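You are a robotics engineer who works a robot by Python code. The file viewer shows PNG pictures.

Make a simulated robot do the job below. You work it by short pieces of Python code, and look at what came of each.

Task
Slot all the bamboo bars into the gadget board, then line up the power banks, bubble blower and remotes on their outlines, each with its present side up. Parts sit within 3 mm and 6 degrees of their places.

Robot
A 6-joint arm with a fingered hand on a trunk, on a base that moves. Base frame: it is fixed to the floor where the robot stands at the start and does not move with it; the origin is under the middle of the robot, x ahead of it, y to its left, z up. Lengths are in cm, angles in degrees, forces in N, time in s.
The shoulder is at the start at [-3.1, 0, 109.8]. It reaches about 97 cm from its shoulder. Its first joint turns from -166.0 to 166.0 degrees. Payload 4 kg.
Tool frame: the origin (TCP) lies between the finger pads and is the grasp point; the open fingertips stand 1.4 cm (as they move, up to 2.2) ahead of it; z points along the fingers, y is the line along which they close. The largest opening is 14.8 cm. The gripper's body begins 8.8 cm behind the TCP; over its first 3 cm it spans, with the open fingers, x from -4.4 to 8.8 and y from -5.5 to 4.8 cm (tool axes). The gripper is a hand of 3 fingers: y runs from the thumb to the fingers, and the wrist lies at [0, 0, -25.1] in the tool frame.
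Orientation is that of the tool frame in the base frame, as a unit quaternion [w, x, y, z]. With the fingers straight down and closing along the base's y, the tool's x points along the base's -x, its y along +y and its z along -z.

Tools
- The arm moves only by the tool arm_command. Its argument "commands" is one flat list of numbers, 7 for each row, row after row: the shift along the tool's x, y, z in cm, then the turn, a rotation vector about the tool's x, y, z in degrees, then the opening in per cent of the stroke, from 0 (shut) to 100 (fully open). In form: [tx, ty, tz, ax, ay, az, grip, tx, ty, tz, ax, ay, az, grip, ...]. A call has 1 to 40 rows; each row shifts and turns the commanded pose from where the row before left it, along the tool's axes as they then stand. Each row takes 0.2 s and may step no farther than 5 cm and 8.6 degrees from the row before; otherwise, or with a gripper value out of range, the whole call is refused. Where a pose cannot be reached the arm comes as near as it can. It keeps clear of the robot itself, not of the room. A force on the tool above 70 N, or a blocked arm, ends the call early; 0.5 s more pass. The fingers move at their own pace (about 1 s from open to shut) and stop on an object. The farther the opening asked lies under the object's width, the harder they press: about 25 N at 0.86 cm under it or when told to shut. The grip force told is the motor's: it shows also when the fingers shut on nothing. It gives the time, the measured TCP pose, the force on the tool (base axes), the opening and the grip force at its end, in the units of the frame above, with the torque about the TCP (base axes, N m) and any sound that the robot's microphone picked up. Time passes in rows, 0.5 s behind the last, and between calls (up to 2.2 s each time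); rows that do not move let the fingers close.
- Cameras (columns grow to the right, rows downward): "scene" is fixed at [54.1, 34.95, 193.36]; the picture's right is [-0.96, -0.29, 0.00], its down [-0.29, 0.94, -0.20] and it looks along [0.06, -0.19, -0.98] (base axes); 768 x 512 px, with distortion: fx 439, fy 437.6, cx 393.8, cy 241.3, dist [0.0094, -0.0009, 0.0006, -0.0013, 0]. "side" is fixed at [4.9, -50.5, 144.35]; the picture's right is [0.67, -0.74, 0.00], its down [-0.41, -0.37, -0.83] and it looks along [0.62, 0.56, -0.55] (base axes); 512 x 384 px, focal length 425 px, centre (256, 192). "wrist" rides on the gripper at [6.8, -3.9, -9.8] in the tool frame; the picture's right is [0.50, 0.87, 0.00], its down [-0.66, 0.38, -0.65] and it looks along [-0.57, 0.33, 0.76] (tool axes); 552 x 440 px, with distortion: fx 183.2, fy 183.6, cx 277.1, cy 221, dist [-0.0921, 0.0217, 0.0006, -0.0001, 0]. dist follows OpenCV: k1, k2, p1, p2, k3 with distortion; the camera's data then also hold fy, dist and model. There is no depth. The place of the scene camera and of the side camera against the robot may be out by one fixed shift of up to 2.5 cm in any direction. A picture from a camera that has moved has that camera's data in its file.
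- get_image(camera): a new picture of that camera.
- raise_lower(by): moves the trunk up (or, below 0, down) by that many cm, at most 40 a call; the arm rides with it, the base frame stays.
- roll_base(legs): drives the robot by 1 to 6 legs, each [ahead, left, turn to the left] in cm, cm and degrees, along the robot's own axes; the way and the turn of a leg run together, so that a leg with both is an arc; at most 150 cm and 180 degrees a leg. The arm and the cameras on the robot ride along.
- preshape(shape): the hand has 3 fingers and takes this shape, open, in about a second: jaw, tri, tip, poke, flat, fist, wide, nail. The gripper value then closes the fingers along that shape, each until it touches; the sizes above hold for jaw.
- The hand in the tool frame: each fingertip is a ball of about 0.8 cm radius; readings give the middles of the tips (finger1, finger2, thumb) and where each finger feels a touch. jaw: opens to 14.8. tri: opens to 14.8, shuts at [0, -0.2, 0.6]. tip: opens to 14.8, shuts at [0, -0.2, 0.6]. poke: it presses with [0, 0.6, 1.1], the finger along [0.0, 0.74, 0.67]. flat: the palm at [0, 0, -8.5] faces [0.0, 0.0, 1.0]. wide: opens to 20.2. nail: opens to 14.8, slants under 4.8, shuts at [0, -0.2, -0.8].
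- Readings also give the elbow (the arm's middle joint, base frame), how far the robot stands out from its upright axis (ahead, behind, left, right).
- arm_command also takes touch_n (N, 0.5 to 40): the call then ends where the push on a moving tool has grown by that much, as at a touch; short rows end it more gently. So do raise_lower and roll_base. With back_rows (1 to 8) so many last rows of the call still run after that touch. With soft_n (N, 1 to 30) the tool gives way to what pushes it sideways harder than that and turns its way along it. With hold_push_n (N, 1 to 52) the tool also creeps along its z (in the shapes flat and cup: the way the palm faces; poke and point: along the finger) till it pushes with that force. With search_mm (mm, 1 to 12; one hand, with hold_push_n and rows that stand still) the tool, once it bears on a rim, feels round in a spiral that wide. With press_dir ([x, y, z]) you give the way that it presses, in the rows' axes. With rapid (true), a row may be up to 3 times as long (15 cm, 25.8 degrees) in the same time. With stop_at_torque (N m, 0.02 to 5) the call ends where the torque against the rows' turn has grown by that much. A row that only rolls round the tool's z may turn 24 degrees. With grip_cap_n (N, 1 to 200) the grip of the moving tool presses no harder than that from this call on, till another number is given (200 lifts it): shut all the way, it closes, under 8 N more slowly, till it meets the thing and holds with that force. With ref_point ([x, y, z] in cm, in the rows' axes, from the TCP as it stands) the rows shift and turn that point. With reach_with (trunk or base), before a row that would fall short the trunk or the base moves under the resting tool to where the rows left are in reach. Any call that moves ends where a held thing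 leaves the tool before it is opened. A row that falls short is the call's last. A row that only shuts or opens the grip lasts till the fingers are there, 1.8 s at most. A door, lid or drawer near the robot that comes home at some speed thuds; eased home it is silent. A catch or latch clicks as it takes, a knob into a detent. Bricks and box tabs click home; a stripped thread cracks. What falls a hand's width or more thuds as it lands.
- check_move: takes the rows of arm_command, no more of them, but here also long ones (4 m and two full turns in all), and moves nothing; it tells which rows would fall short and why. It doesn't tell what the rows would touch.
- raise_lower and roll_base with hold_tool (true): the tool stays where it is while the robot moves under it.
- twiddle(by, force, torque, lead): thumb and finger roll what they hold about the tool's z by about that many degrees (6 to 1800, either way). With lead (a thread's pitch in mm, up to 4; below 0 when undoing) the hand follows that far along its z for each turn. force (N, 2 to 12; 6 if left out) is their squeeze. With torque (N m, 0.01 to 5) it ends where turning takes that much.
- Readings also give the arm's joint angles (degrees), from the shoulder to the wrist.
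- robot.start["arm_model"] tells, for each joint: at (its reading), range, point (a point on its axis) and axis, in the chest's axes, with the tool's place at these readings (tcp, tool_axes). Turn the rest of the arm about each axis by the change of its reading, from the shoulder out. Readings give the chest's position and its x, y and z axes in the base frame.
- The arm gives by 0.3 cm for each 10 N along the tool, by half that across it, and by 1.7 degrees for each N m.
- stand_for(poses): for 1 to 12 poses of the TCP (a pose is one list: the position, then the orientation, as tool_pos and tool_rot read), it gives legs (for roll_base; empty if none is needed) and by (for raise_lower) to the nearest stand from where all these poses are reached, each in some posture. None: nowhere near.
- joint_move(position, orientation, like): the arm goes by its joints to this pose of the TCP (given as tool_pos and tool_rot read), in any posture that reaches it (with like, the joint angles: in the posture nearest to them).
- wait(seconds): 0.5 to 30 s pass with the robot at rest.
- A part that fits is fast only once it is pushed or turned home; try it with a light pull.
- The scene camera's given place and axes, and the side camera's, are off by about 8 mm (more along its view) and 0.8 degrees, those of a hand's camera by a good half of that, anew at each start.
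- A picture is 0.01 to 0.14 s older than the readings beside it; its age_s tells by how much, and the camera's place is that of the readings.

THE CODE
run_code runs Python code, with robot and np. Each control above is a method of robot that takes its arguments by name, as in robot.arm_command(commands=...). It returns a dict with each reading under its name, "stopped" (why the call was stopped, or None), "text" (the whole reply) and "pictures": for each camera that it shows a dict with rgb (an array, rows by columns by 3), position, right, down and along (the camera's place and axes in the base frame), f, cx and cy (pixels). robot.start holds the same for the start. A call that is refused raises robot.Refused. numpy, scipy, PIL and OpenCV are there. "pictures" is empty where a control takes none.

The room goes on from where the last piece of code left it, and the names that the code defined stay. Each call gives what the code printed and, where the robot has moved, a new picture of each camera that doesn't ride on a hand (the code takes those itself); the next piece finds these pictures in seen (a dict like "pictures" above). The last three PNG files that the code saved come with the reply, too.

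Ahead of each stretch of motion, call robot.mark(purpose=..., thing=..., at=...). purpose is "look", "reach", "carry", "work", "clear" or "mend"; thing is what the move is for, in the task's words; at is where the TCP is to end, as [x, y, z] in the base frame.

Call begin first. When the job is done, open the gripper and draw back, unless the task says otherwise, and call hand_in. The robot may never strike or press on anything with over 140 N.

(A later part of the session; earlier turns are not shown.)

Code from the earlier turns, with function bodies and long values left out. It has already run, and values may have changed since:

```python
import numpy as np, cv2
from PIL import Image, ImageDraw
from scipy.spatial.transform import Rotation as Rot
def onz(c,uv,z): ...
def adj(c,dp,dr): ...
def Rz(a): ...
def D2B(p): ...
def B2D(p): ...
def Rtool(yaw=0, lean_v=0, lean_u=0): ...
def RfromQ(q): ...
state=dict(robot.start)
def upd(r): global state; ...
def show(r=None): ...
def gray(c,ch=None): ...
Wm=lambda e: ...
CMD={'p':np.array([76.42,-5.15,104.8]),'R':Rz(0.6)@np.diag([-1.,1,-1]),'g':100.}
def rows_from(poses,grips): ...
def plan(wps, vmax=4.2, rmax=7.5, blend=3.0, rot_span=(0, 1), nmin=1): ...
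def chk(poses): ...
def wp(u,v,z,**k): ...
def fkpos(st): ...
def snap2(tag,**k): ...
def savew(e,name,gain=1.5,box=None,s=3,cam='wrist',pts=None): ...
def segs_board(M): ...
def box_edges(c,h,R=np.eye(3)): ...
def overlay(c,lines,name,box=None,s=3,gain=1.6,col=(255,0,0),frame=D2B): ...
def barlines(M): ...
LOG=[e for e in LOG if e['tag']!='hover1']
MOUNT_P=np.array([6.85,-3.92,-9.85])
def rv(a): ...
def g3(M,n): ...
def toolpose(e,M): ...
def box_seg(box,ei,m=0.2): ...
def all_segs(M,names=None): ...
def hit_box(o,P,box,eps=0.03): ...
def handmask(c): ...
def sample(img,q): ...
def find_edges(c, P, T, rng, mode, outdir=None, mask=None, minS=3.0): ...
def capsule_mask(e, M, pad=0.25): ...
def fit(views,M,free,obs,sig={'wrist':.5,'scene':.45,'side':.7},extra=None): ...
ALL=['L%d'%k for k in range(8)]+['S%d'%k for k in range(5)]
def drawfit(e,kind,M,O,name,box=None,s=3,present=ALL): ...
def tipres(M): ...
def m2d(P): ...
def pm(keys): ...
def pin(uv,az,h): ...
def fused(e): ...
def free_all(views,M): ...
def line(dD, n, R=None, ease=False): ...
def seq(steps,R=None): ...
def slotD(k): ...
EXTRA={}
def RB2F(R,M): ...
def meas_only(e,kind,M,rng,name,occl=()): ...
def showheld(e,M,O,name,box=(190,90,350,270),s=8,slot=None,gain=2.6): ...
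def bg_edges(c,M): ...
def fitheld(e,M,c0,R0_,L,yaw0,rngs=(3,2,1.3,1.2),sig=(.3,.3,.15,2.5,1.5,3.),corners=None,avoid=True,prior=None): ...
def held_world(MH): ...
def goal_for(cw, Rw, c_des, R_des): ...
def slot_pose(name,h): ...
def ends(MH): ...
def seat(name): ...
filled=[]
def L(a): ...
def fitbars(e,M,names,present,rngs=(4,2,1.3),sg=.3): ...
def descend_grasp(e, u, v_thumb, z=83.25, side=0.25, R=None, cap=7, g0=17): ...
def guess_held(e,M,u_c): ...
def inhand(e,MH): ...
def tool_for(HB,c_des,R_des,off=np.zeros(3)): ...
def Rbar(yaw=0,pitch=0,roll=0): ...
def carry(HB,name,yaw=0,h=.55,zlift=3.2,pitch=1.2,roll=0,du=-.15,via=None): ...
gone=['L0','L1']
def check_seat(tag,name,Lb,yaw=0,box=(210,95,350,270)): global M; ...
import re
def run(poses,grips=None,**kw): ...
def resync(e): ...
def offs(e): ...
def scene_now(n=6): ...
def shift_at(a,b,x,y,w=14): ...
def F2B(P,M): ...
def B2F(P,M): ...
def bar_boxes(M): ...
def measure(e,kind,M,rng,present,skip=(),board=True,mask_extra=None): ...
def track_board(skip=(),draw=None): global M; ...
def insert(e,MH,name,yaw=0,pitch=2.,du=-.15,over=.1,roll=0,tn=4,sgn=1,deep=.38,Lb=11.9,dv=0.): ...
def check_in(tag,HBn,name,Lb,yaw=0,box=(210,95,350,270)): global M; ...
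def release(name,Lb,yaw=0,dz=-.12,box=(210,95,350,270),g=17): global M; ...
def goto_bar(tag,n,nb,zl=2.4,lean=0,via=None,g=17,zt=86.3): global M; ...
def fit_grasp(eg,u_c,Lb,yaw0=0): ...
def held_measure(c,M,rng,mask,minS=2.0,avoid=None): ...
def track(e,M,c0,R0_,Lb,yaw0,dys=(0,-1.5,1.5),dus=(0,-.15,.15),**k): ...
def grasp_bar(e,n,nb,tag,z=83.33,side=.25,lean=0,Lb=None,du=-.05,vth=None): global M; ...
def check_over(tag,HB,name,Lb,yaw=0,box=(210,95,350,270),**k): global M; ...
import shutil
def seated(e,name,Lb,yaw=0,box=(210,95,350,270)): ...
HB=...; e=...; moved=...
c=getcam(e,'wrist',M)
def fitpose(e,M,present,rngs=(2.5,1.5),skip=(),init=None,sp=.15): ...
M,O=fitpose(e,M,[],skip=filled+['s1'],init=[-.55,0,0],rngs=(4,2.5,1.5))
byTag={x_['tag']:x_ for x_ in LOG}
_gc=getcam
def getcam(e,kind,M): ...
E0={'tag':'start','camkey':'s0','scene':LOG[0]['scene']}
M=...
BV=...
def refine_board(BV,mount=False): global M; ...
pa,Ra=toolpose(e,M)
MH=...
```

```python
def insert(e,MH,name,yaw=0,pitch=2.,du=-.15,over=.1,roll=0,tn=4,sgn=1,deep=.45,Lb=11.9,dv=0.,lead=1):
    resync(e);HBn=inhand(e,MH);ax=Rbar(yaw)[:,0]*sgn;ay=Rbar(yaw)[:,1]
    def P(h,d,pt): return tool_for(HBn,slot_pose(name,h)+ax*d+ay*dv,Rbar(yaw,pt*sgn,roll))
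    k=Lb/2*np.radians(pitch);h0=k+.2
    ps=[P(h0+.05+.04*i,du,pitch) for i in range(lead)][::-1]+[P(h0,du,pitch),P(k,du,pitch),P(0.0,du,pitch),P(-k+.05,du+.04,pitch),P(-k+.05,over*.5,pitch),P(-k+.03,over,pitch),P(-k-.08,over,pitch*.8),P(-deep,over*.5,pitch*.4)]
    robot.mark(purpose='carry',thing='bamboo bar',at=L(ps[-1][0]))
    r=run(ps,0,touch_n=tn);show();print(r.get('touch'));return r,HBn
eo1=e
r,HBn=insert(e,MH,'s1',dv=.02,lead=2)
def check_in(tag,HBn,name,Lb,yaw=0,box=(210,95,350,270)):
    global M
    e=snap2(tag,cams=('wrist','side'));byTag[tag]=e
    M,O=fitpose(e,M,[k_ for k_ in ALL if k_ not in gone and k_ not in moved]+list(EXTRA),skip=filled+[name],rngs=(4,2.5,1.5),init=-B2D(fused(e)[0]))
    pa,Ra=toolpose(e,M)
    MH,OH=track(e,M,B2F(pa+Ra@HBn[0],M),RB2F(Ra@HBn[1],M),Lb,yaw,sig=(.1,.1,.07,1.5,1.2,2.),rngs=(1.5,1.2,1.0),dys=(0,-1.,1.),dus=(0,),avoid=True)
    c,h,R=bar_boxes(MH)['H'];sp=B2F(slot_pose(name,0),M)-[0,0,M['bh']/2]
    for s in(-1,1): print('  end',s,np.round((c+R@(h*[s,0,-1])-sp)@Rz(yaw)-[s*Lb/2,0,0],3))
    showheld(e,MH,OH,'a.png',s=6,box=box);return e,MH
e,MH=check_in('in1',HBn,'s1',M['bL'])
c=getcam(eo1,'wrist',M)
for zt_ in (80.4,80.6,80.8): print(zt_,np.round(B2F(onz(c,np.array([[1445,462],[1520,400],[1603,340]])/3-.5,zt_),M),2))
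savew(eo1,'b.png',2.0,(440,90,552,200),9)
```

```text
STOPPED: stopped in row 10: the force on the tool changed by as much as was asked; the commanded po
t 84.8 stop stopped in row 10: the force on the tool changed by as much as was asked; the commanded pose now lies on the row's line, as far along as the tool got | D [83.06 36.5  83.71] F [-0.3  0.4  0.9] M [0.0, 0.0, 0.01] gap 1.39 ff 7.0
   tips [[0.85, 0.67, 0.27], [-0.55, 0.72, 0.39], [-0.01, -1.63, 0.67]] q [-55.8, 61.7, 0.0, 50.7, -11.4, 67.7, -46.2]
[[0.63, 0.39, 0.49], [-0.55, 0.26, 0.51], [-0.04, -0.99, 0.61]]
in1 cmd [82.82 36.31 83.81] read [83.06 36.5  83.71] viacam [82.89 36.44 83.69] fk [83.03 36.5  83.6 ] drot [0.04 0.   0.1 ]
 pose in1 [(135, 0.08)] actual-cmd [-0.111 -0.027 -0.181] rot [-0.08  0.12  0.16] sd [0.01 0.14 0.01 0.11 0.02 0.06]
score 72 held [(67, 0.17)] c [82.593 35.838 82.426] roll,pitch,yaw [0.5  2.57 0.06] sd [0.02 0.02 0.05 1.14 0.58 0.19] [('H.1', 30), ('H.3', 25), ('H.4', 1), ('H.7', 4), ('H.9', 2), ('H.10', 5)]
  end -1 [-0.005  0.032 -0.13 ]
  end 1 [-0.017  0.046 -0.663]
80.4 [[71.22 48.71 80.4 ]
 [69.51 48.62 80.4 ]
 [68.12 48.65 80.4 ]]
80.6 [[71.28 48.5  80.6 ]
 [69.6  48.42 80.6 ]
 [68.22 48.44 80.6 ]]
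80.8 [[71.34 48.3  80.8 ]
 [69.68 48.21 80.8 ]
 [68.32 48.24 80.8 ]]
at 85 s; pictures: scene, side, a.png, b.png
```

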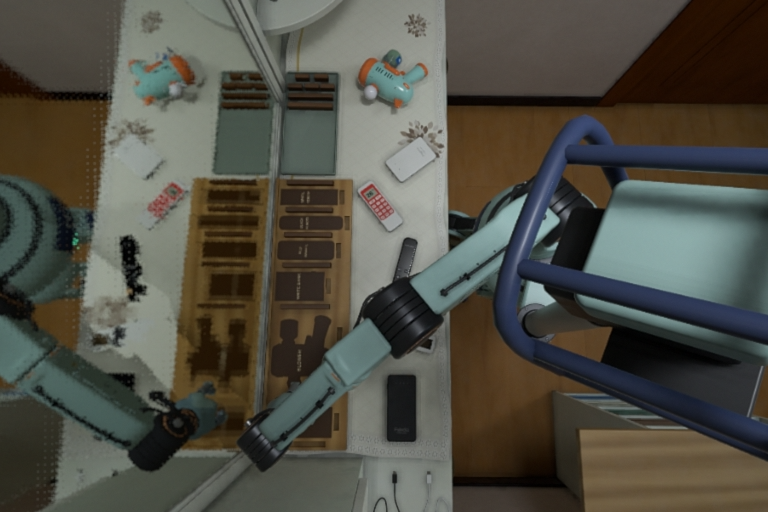

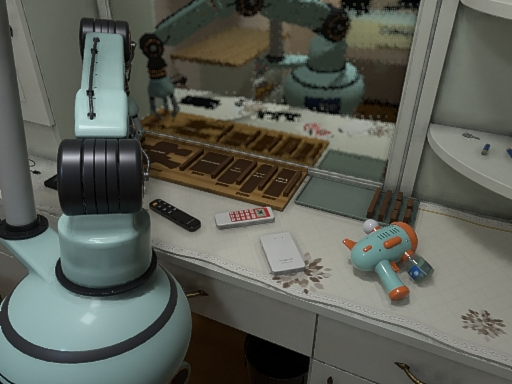

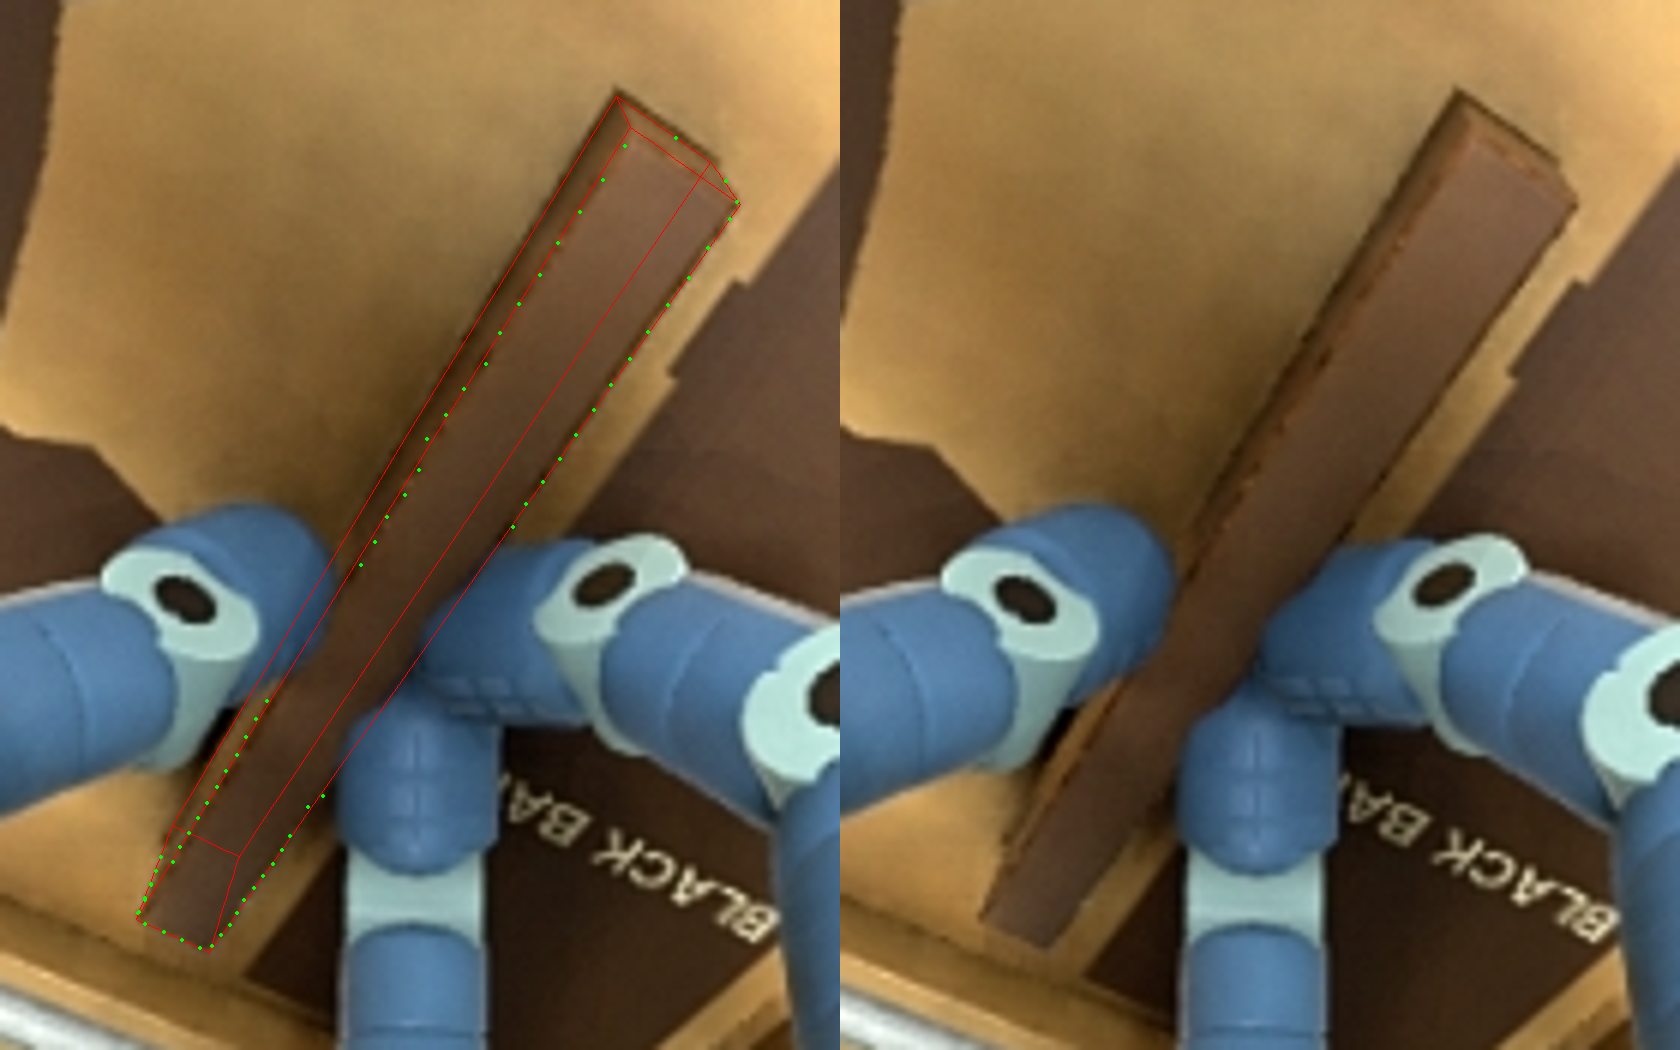

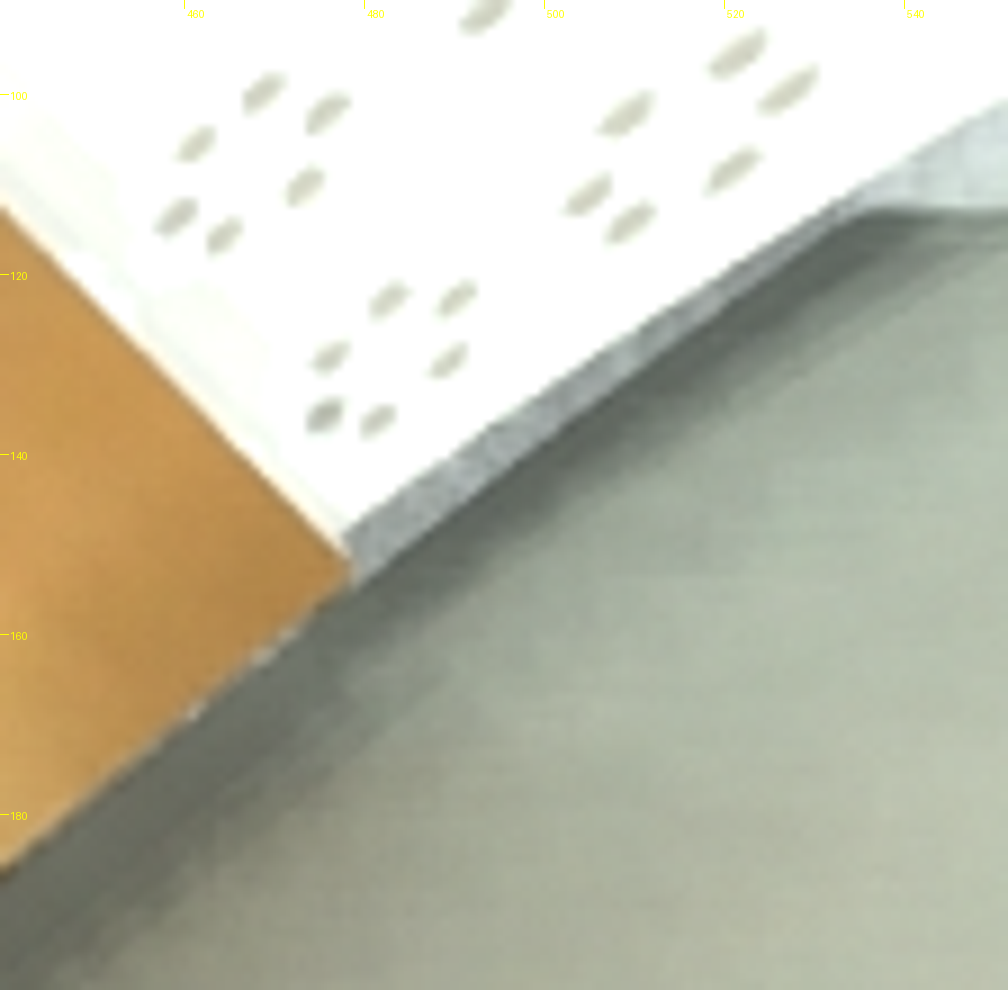

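```python
def release(name,Lb,yaw=0,dz=-.1,box=(210,95,350,270),g=17,up=(0,0,.2)):
    global M
    robot.mark(purpose='clear',thing='bamboo bar',at=L(CMD['p']+[0,0,2.5]))
    p=CMD['p']+[0,0,dz];r=run([(p,CMD['R']),(p,CMD['R']),(p+D2B(up),CMD['R'])],[0,g,g]);show()
    e=snap2('rel'+name+str(len(LOG)),cams=('wrist','side'))
    M,O=fitpose(e,M,[k_ for k_ in ALL if k_ not in gone and k_ not in moved]+list(EXTRA),skip=filled+[name],rngs=(4,2.5,1.5),init=-B2D(fused(e)[0]))
    ok=seated(e,name,Lb,yaw,box);return e,ok
resync(e)
e,ok=release('s1',M['bL'],dz=0);shutil.copy('a.png','d.png')
if ok.get('H.3',(0,9))[0]>=22 and ok['H.3'][1]<1.0:
    seat('s1');resync(e)
    M['bdv6']=-.15
    e=goto_bar('hov7','L6',['L7'],lean=9)
    Image.open('d.png').save('a.png')
```

```text
t 86.0 stop None | D [83.06 36.41 83.97] F [ 0.4  1.1 -0.6] M [0.02, 0.01, -0.01] gap 2.55 ff 0.0
   tips [[1.8, 1.04, 0.6], [-1.78, 1.12, 0.62], [-0.03, -2.1, 0.58]] q [-55.8, 61.5, 0.0, 50.7, -11.4, 67.8, -46.2]
rels139 cmd [82.71 36.28 83.83] read [83.06 36.41 83.97] viacam [82.89 36.52 83.71] fk [83.08 36.5  83.84] drot [ 0.28 -0.18 -0.07]
 pose rels139 [(134, 0.07)] actual-cmd [ 0.001  0.011 -0.015] rot [ 0.   -0.03  0.05] sd [0.01 0.14 0.01 0.11 0.02 0.05]
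  seated top edges {'H.1': (33, 0.8), 'H.3': (31, 0.3), 'H.7': (4, 0.74)}
23 every row is in reach
t 90.7 stop None | D [ 83.98 -39.8   84.61] F [-0.1 -0.6  0.4] M [-0.02, -0.02, 0.06] gap 2.54 ff 0.0
   tips [[1.8, 1.04, 0.6], [-1.78, 1.12, 0.62], [-0.03, -2.1, 0.58]] q [20.4, 53.0, 0.0, 60.7, 11.9, 63.8, -132.3]
 board [(420, 0.1)] Fx 0.119 Fy -0.086 dyaw 0.278 [0.013 0.013 0.034]
hov7 cmd [ 84.07 -39.72  84.9 ] read [ 83.98 -39.8   84.61] viacam [ 84.05 -39.51  84.52] fk [ 84.12 -39.63  84.56] drot [ 0.31 -0.22 -0.11]
 pose hov7 [(384, 0.23)] actual-cmd [ 0.152 -0.065 -0.344] rot [ 0.38 -0.05 -0.12] sd [0.01 0.06 0.01 0.1  0.01 0.01]
 bars [(94, 0.18)] {'bdu6': (-0.04, 0.04), 'bdv6': (-0.14, 0.01), 'bdy6': (-0.6, 0.15), 'bdu7': (0.05, 0.01), 'bdv7': (-0.04, 0.01), 'bdy7': (-0.06, 0.24)}
at 91 s; pictures: scene, side, d.png, c.png, a.png
```

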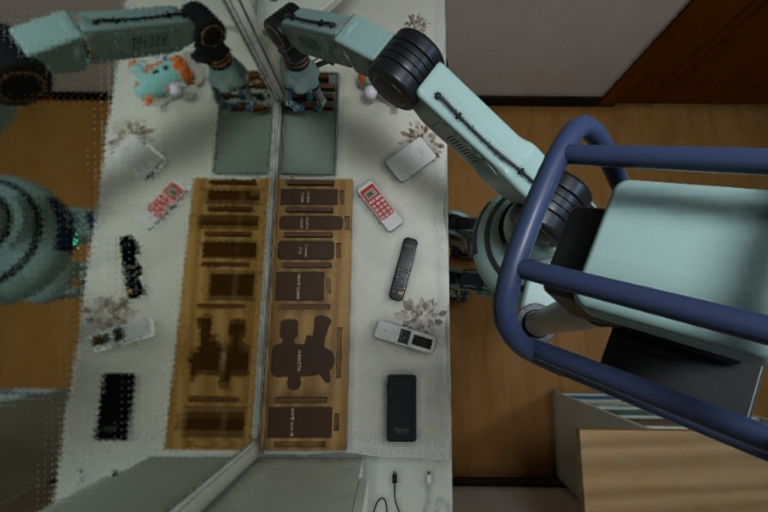

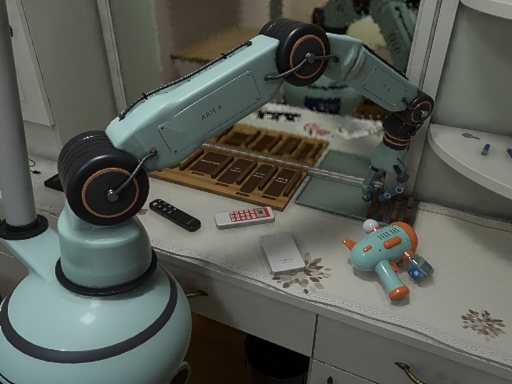

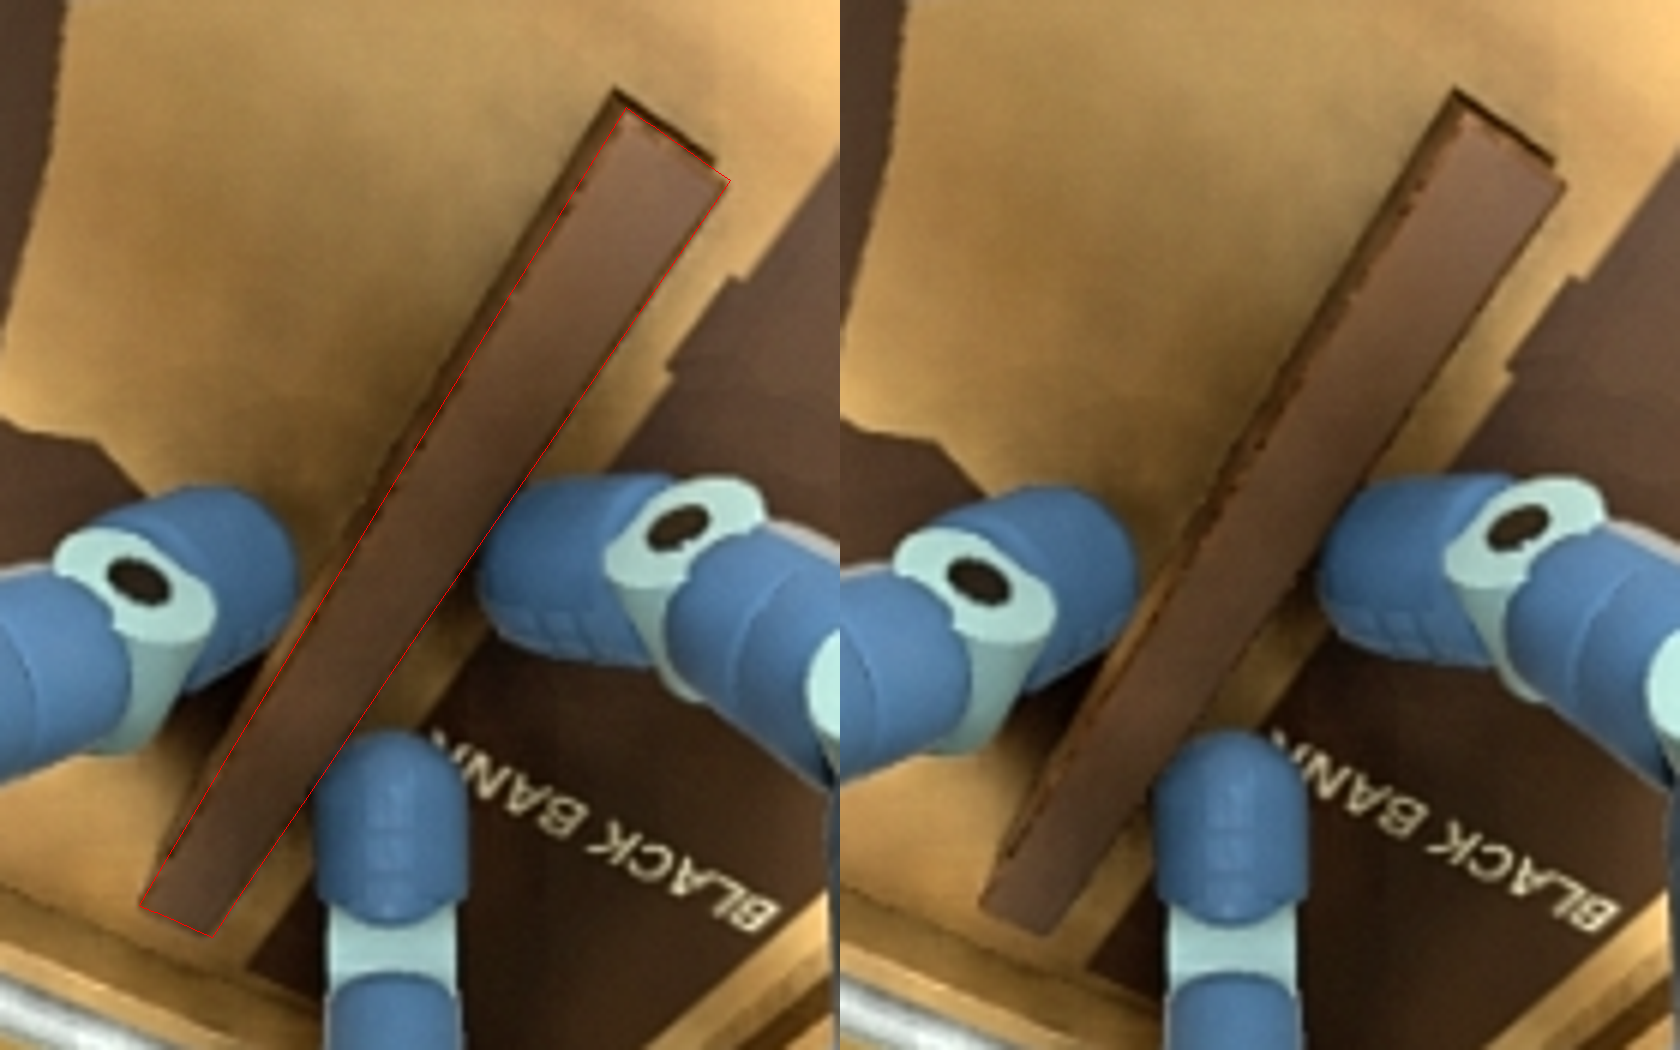

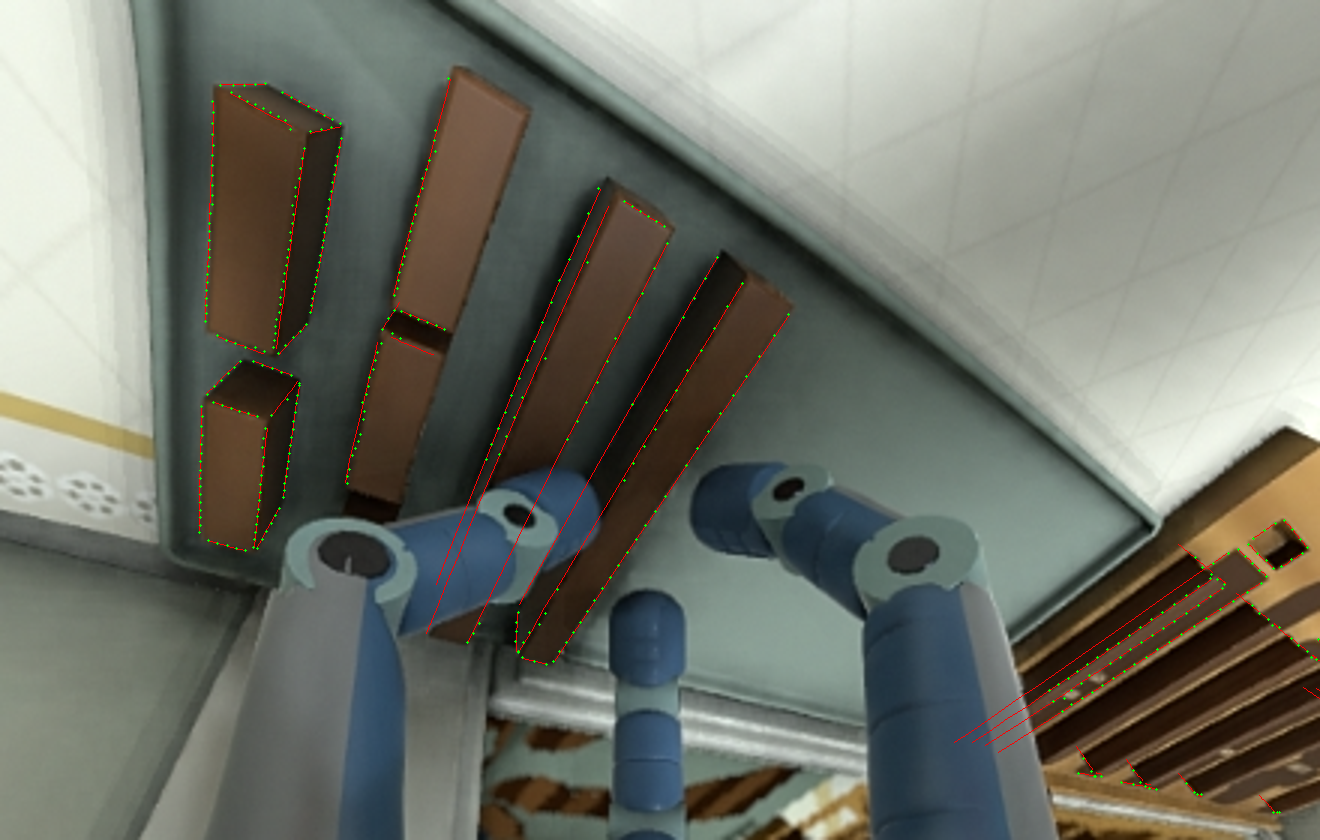

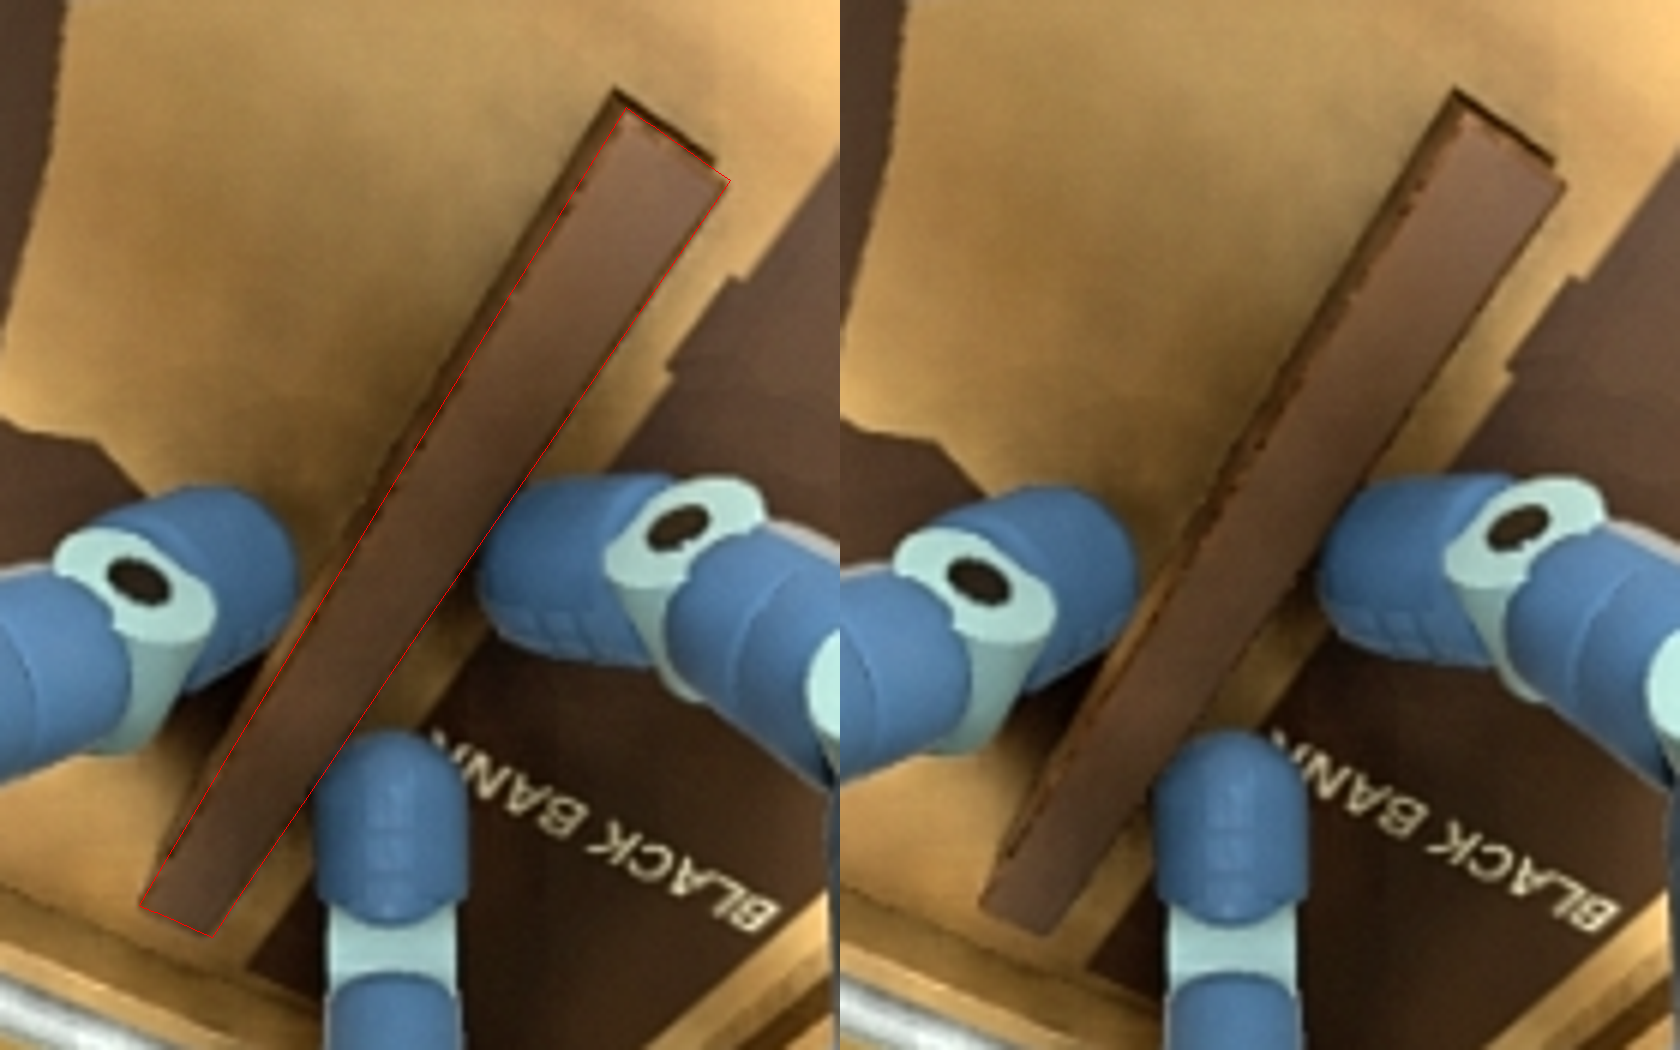

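```python
import inspect
print(e['tag']);show()
B=bar_boxes(M)
for n in ['L6','L7','S0','S1','S2','S3','S4']: print(n,np.round(m2d(B[n][0]),2),np.round(np.degrees(np.arctan2(B[n][2][1,0],B[n][2][0,0])),2))
print(np.round(B2D(toolpose(e,M)[0]),2), np.round(B2D(CMD['p']),2))
savew(e['wrist'],'a.png') if False else None
Image.fromarray(np.clip(e['wrist']['rgb']*1.8,0,255).astype(np.uint8)).resize((1104,880),Image.BICUBIC).save('a.png')
Image.fromarray(seen['scene']['rgb']).resize((1536,1024),Image.BICUBIC).save('b.png') if 'scene' in seen else print(seen.keys())
print({k:round(float(v),2) for k,v in M.items() if not re.search(r'_[pr][xyz]$',k)})
```

```text
hov7
t 90.7 stop None | D [ 83.98 -39.8   84.61] F [-0.1 -0.6  0.4] M [-0.02, -0.02, 0.06] gap 2.54 ff 0.0
   tips [[1.8, 1.04, 0.6], [-1.78, 1.12, 0.62], [-0.03, -2.1, 0.58]] q [20.4, 53.0, 0.0, 60.7, 11.9, 63.8, -132.3]
L6 [ 84.07 -40.2   81.93] -1.04
L7 [ 84.18 -42.95  81.93] -0.5
S0 [ 79.72 -45.77  81.93] -0.44
S1 [ 84.04 -45.82  81.93] -0.44
S2 [ 88.53 -45.75  81.93] -0.44
S3 [ 81.55 -48.65  81.93] -0.44
S4 [ 86.7  -48.65  81.93] -0.44
[ 84.22 -39.78  84.56] [ 84.07 -39.72  84.9 ]
{'zb': 81.79, 'zt': 82.96, 'bw': 1.19, 'bh': 2.07, 'bL': 11.92, 'bS': 3.76, 'sw': 1.3, 'sL': 12.06, 'sS': 3.88, 'su': 82.56, 'oback': 90.35, 'bfront': 71.5, 'bright': -19.2, 'bleft': 47.5, 'sv0': 45.8, 'sv1': 35.81, 'sv2': 13.86, 'sv3': 3.48, 'sv4': -4.3, 'sv5': -10.9, 'sv6': -18.16, 'fu0': 74.02, 'fv0': 24.85, 'fu1': 74.18, 'fv1': 40.82, 'fu2': 77.18, 'fv2': 8.7, 'fu3': 74.89, 'fv3': -0.39, 'fu4': 72.9, 'fv4': -7.56, 'fu5': 74.41, 'fv5': -14.54, 'ou0': 75.16, 'ol0': 44.4, 'or0': 37.49, 'ou1': 78.18, 'ol1': 12.43, 'or1': 5.13, 'ou2': 75.87, 'ol2': 2.11, 'or2': -2.9, 'ou3': 73.9, 'ol3': -5.67, 'or3': -9.49, 'ou4': 75.41, 'ol4': -12.31, 'or4':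 -16.7, 'bv': -23.02, 'bp': 2.84, 'bu': 83.89, 'scpx': -0.85, 'scrx': 0.35, 'sdpx': 0.43, 'sdrx': 0.07, 'scpy': 0.12, 'scry': 0.33, 'sdpy': -0.43, 'sdry': 0.03, 'scpz': -1.27, 'scrz': 0.48, 'sdpz': -0.02, 'sdrz': -0.31, 'Su0': 79.48, 'Sv0': -45.76, 'Su1': 83.79, 'Sv1': -45.83, 'Su2': 88.29, 'Sv2': -45.78, 'Su3': 81.29, 'Sv3': -48.65, 'Su4': 86.44, 'Sv4': -48.67, 'yaw': 0.51, 'tyaw': -0.16, 'mpx': -0.07, 'mrx': -0.02, 'mpy': 0.22, 'mry': 0.11, 'mpz': -0.32, 'mrz': 0.39, 'bdv1': -0.31, 'bdu1': -0.05, 'bdy1': -0.2, 'bdu2': -0.07, 'bdv2': -0.27, 'bdy2': 0.66, 'bdu3': 0.01, 'bdv3': -0.27, 'bdy3': -0.9, 'yawT': 0.23, 'Fx': 0.12, 'Fy': -0.09, 'bdu4': 0.02, 'bdv4': -0.09, 'bdy4': 0.02, 'bdu5': 0.01, 'bdv5': -0.13, 'bdy5': 0.07, 'bdu6': -0.04, 'bdv6': -0.14, 'bdy6': -0.6, 's0px': -1.19, 's0rx': 0.41, 's0py': -0.14, 's0ry': 0.09, 's0pz': -1.43, 's0rz': 0.81, 'bdu7': 0.05, 'bdv7': -0.04, 'bdy7': -0.06}
at 91 s; pictures: a.png, b.png
```

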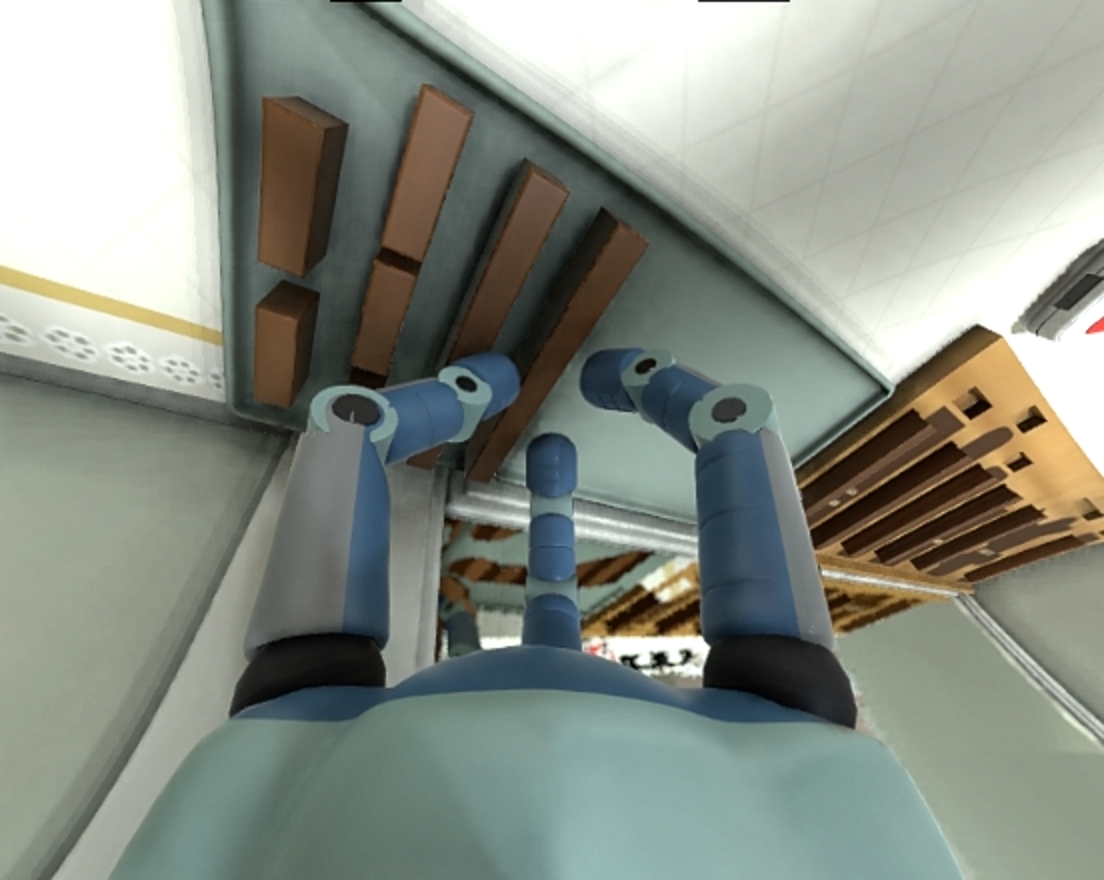

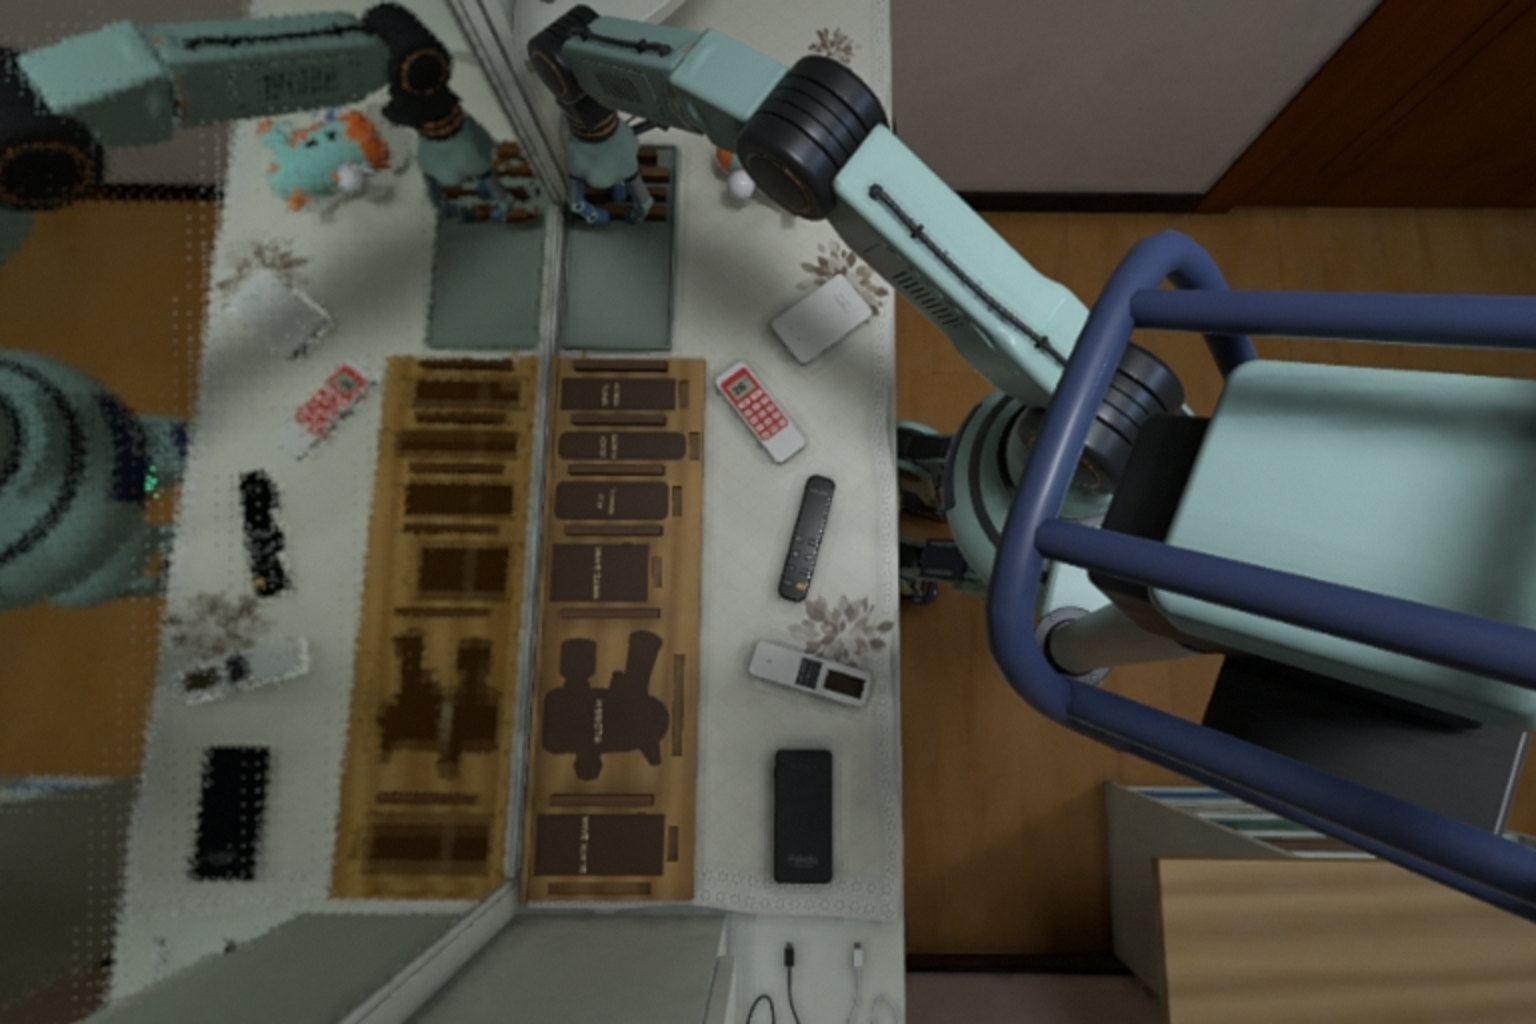

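```python
resync(e);B=bar_boxes(M);b1=m2d(B['L6'][0]);b2=m2d(B['L7'][0])
R=Rtool(yaw=-0.5,lean_v=9);th=B2D(R@np.array(state['fingertips'][2]));print(th)
v=(b1[1]+b2[1])/2+.04-th[1];u=b1[0]-.05
W=[(u,v,84.3),(u,v,83.97),(u,v+.12,83.72),(u,v+.3,83.48),(u,v+.45,83.3),(u,v+.52,83.2)]
robot.mark(purpose='reach',thing='bamboo bar',at=L(D2B(W[-1])))
r=run([(D2B(w),R) for w in W],17,touch_n=6,grip_cap_n=7);show()
if not r['stopped']:
    r=run([(CMD['p'],CMD['R'])]*3,0);show();print(r.get('touch'))
    e=snap2('g7',cams=('wrist',))
    M,O=fitpose(e,M,[k for k in ALL if k not in gone and k not in('L6','L7')]+list(EXTRA),skip=filled,rngs=(3,1.5))
    resync(e)
    pa,Ra=toolpose(e,M);T=np.array(e['state']['fingertips']);Tw=np.array([B2F(pa+Ra@t,M) for t in T]);print(np.round(Tw,2))
    Image.fromarray(np.clip(e['wrist']['rgb'][60:300,150:400]*2.2,0,255).astype(np.uint8)).resize((1000,960),Image.BICUBIC).save('a.png')
```

```text
[ 0.01167313 -1.98359312 -0.90140006]
t 92.2 stop None | D [ 83.78 -38.85  83.21] F [-0.8  0.5  0.3] M [-0.02, 0.02, 0.0] gap 2.54 ff 0.1
   tips [[1.8, 1.04, 0.6], [-1.78, 1.12, 0.62], [-0.03, -2.1, 0.58]] q [19.7, 52.7, 0.0, 63.8, 11.8, 60.6, -131.6]
t 93.5 stop None | D [ 83.77 -38.87  83.24] F [ 1.1 -0.4  0.1] M [-0.01, 0.02, 0.01] gap 1.07 ff 7.3
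   tips [[0.86, 0.6, 0.51], [-0.71, 0.48, 0.61], [0.03, -1.91, 0.64]] q [19.7, 52.7, 0.0, 63.8, 11.8, 60.6, -131.6]
[[0.65, 0.07, 0.54], [-0.57, -0.01, 0.55], [0.01, -1.28, 0.57]]
g7 cmd [ 84.02 -39.03  83.2 ] read [ 83.77 -38.87  83.24] viacam [ 83.68 -38.83  83.17] fk [ 83.87 -38.74  83.16] drot [-0.12 -0.45 -0.02]
 pose g7 [(483, 0.19)] actual-cmd [-0.083  0.096 -0.02 ] rot [-0.2  -0.25 -0.08] sd [0.01 0.05 0.   0.08 0.01 0.02]
[[ 82.5  -38.18  82.76]
 [ 84.07 -38.31  82.65]
 [ 83.29 -40.65  82.25]]
at 94 s; pictures: scene, side, a.png
```

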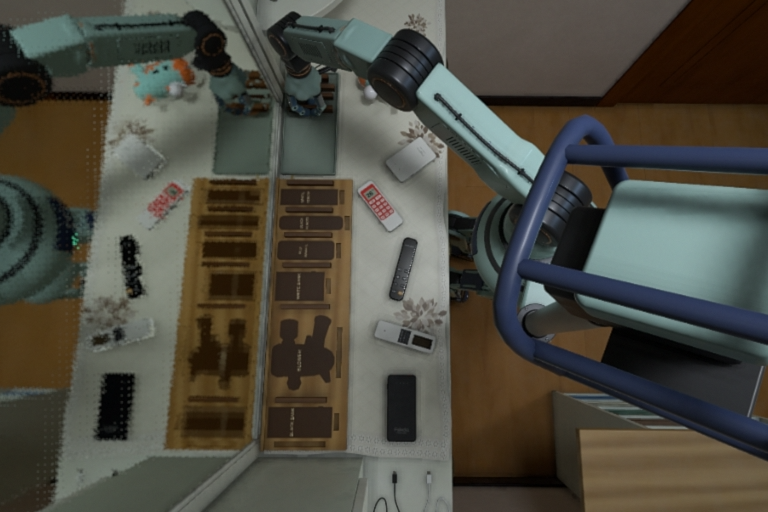

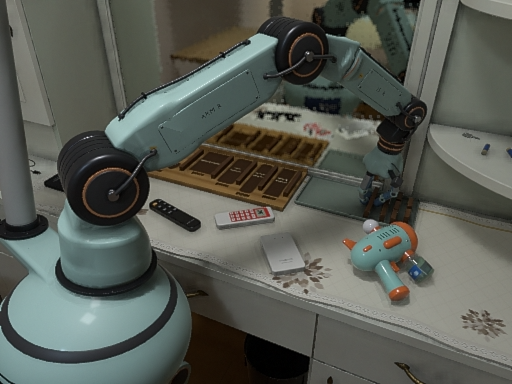

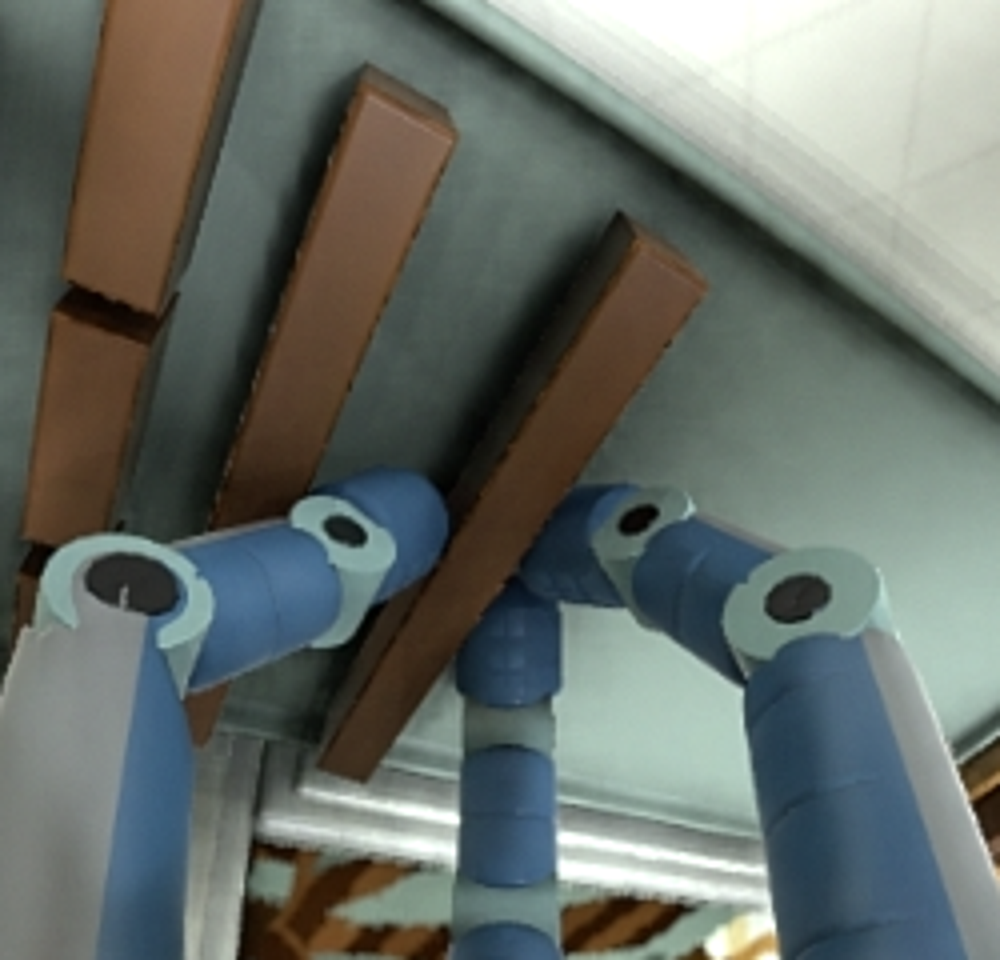

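```python
c0=np.array([B['L6'][0][0],(Tw[0,1]+Tw[1,1])/4+Tw[2,1]/2+.05,M['zt']-M['bh']/2+.08])
best=None
for rl in (0,4,8,12):
    MH,OH=track(e,M,c0+[0,np.radians(rl)*.5,0],Rz(-2.5)@rv([rl,.5,0]),M['bL'],0,sig=(.3,.2,.06,2.5,.7,3),avoid=False,rngs=(2,1.3,1.2),dys=(0,-1.5,1.5),dus=(0,))
MH,OH=track(e,M,c0+[0,.05,0],Rz(-2.5)@rv([6,.5,0]),M['bL'],0,sig=(.3,.2,.06,2.5,.7,3),avoid=False,rngs=(2,1.3,1.2))
showheld(e,MH,OH,'b.png',s=5,box=(210,95,350,270))
HB=inhand(e,MH);print(np.round(HB[0],2),np.round(np.degrees(Rot.from_matrix(np.diag([-1.,1,-1])@HB[1]).as_rotvec()),1))
```

```text
score 80 held [(94, 0.33)] c [ 83.526 -39.377  81.985] roll,pitch,yaw [ 6.49  0.54 -0.93] sd [0.01 0.02 0.04 0.69 0.5  0.22] [('H.0', 26), ('H.1', 32), ('H.3', 17), ('H.4', 5), ('H.7', 4), ('H.9', 3), ('H.10', 7)]
score 83 held [(106, 0.39)] c [ 83.518 -39.376  81.968] roll,pitch,yaw [ 7.39  0.21 -0.87] sd [0.01 0.02 0.04 0.72 0.43 0.2 ] [('H.0', 26), ('H.1', 33), ('H.3', 25), ('H.4', 6), ('H.7', 4), ('H.9', 5), ('H.10', 7)]
score 89 held [(103, 0.25)] c [ 83.519 -39.384  81.976] roll,pitch,yaw [ 8.2   0.3  -0.79] sd [0.01 0.02 0.04 0.69 0.47 0.21] [('H.0', 26), ('H.1', 31), ('H.3', 25), ('H.4', 6), ('H.7', 4), ('H.9', 4), ('H.10', 7)]
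score 78 held [(87, 0.26)] c [ 83.521 -39.329  81.988] roll,pitch,yaw [10.29  0.34 -1.44] sd [0.01 0.02 0.04 0.76 0.51 0.21] [('H.0', 20), ('H.1', 32), ('H.3', 17), ('H.4', 6), ('H.7', 4), ('H.9', 2), ('H.10', 6)]
score 91 held [(102, 0.25)] c [ 83.434 -39.403  82.018] roll,pitch,yaw [ 8.36  0.17 -0.82] sd [0.01 0.02 0.04 0.7  0.43 0.2 ] [('H.0', 25), ('H.1', 30), ('H.3', 25), ('H.4', 6), ('H.7', 4), ('H.9', 5), ('H.10', 7)]
[-0.09 -0.71  1.07] [-0.4  0.4  0.2]
at 94 s; pictures: b.png
```

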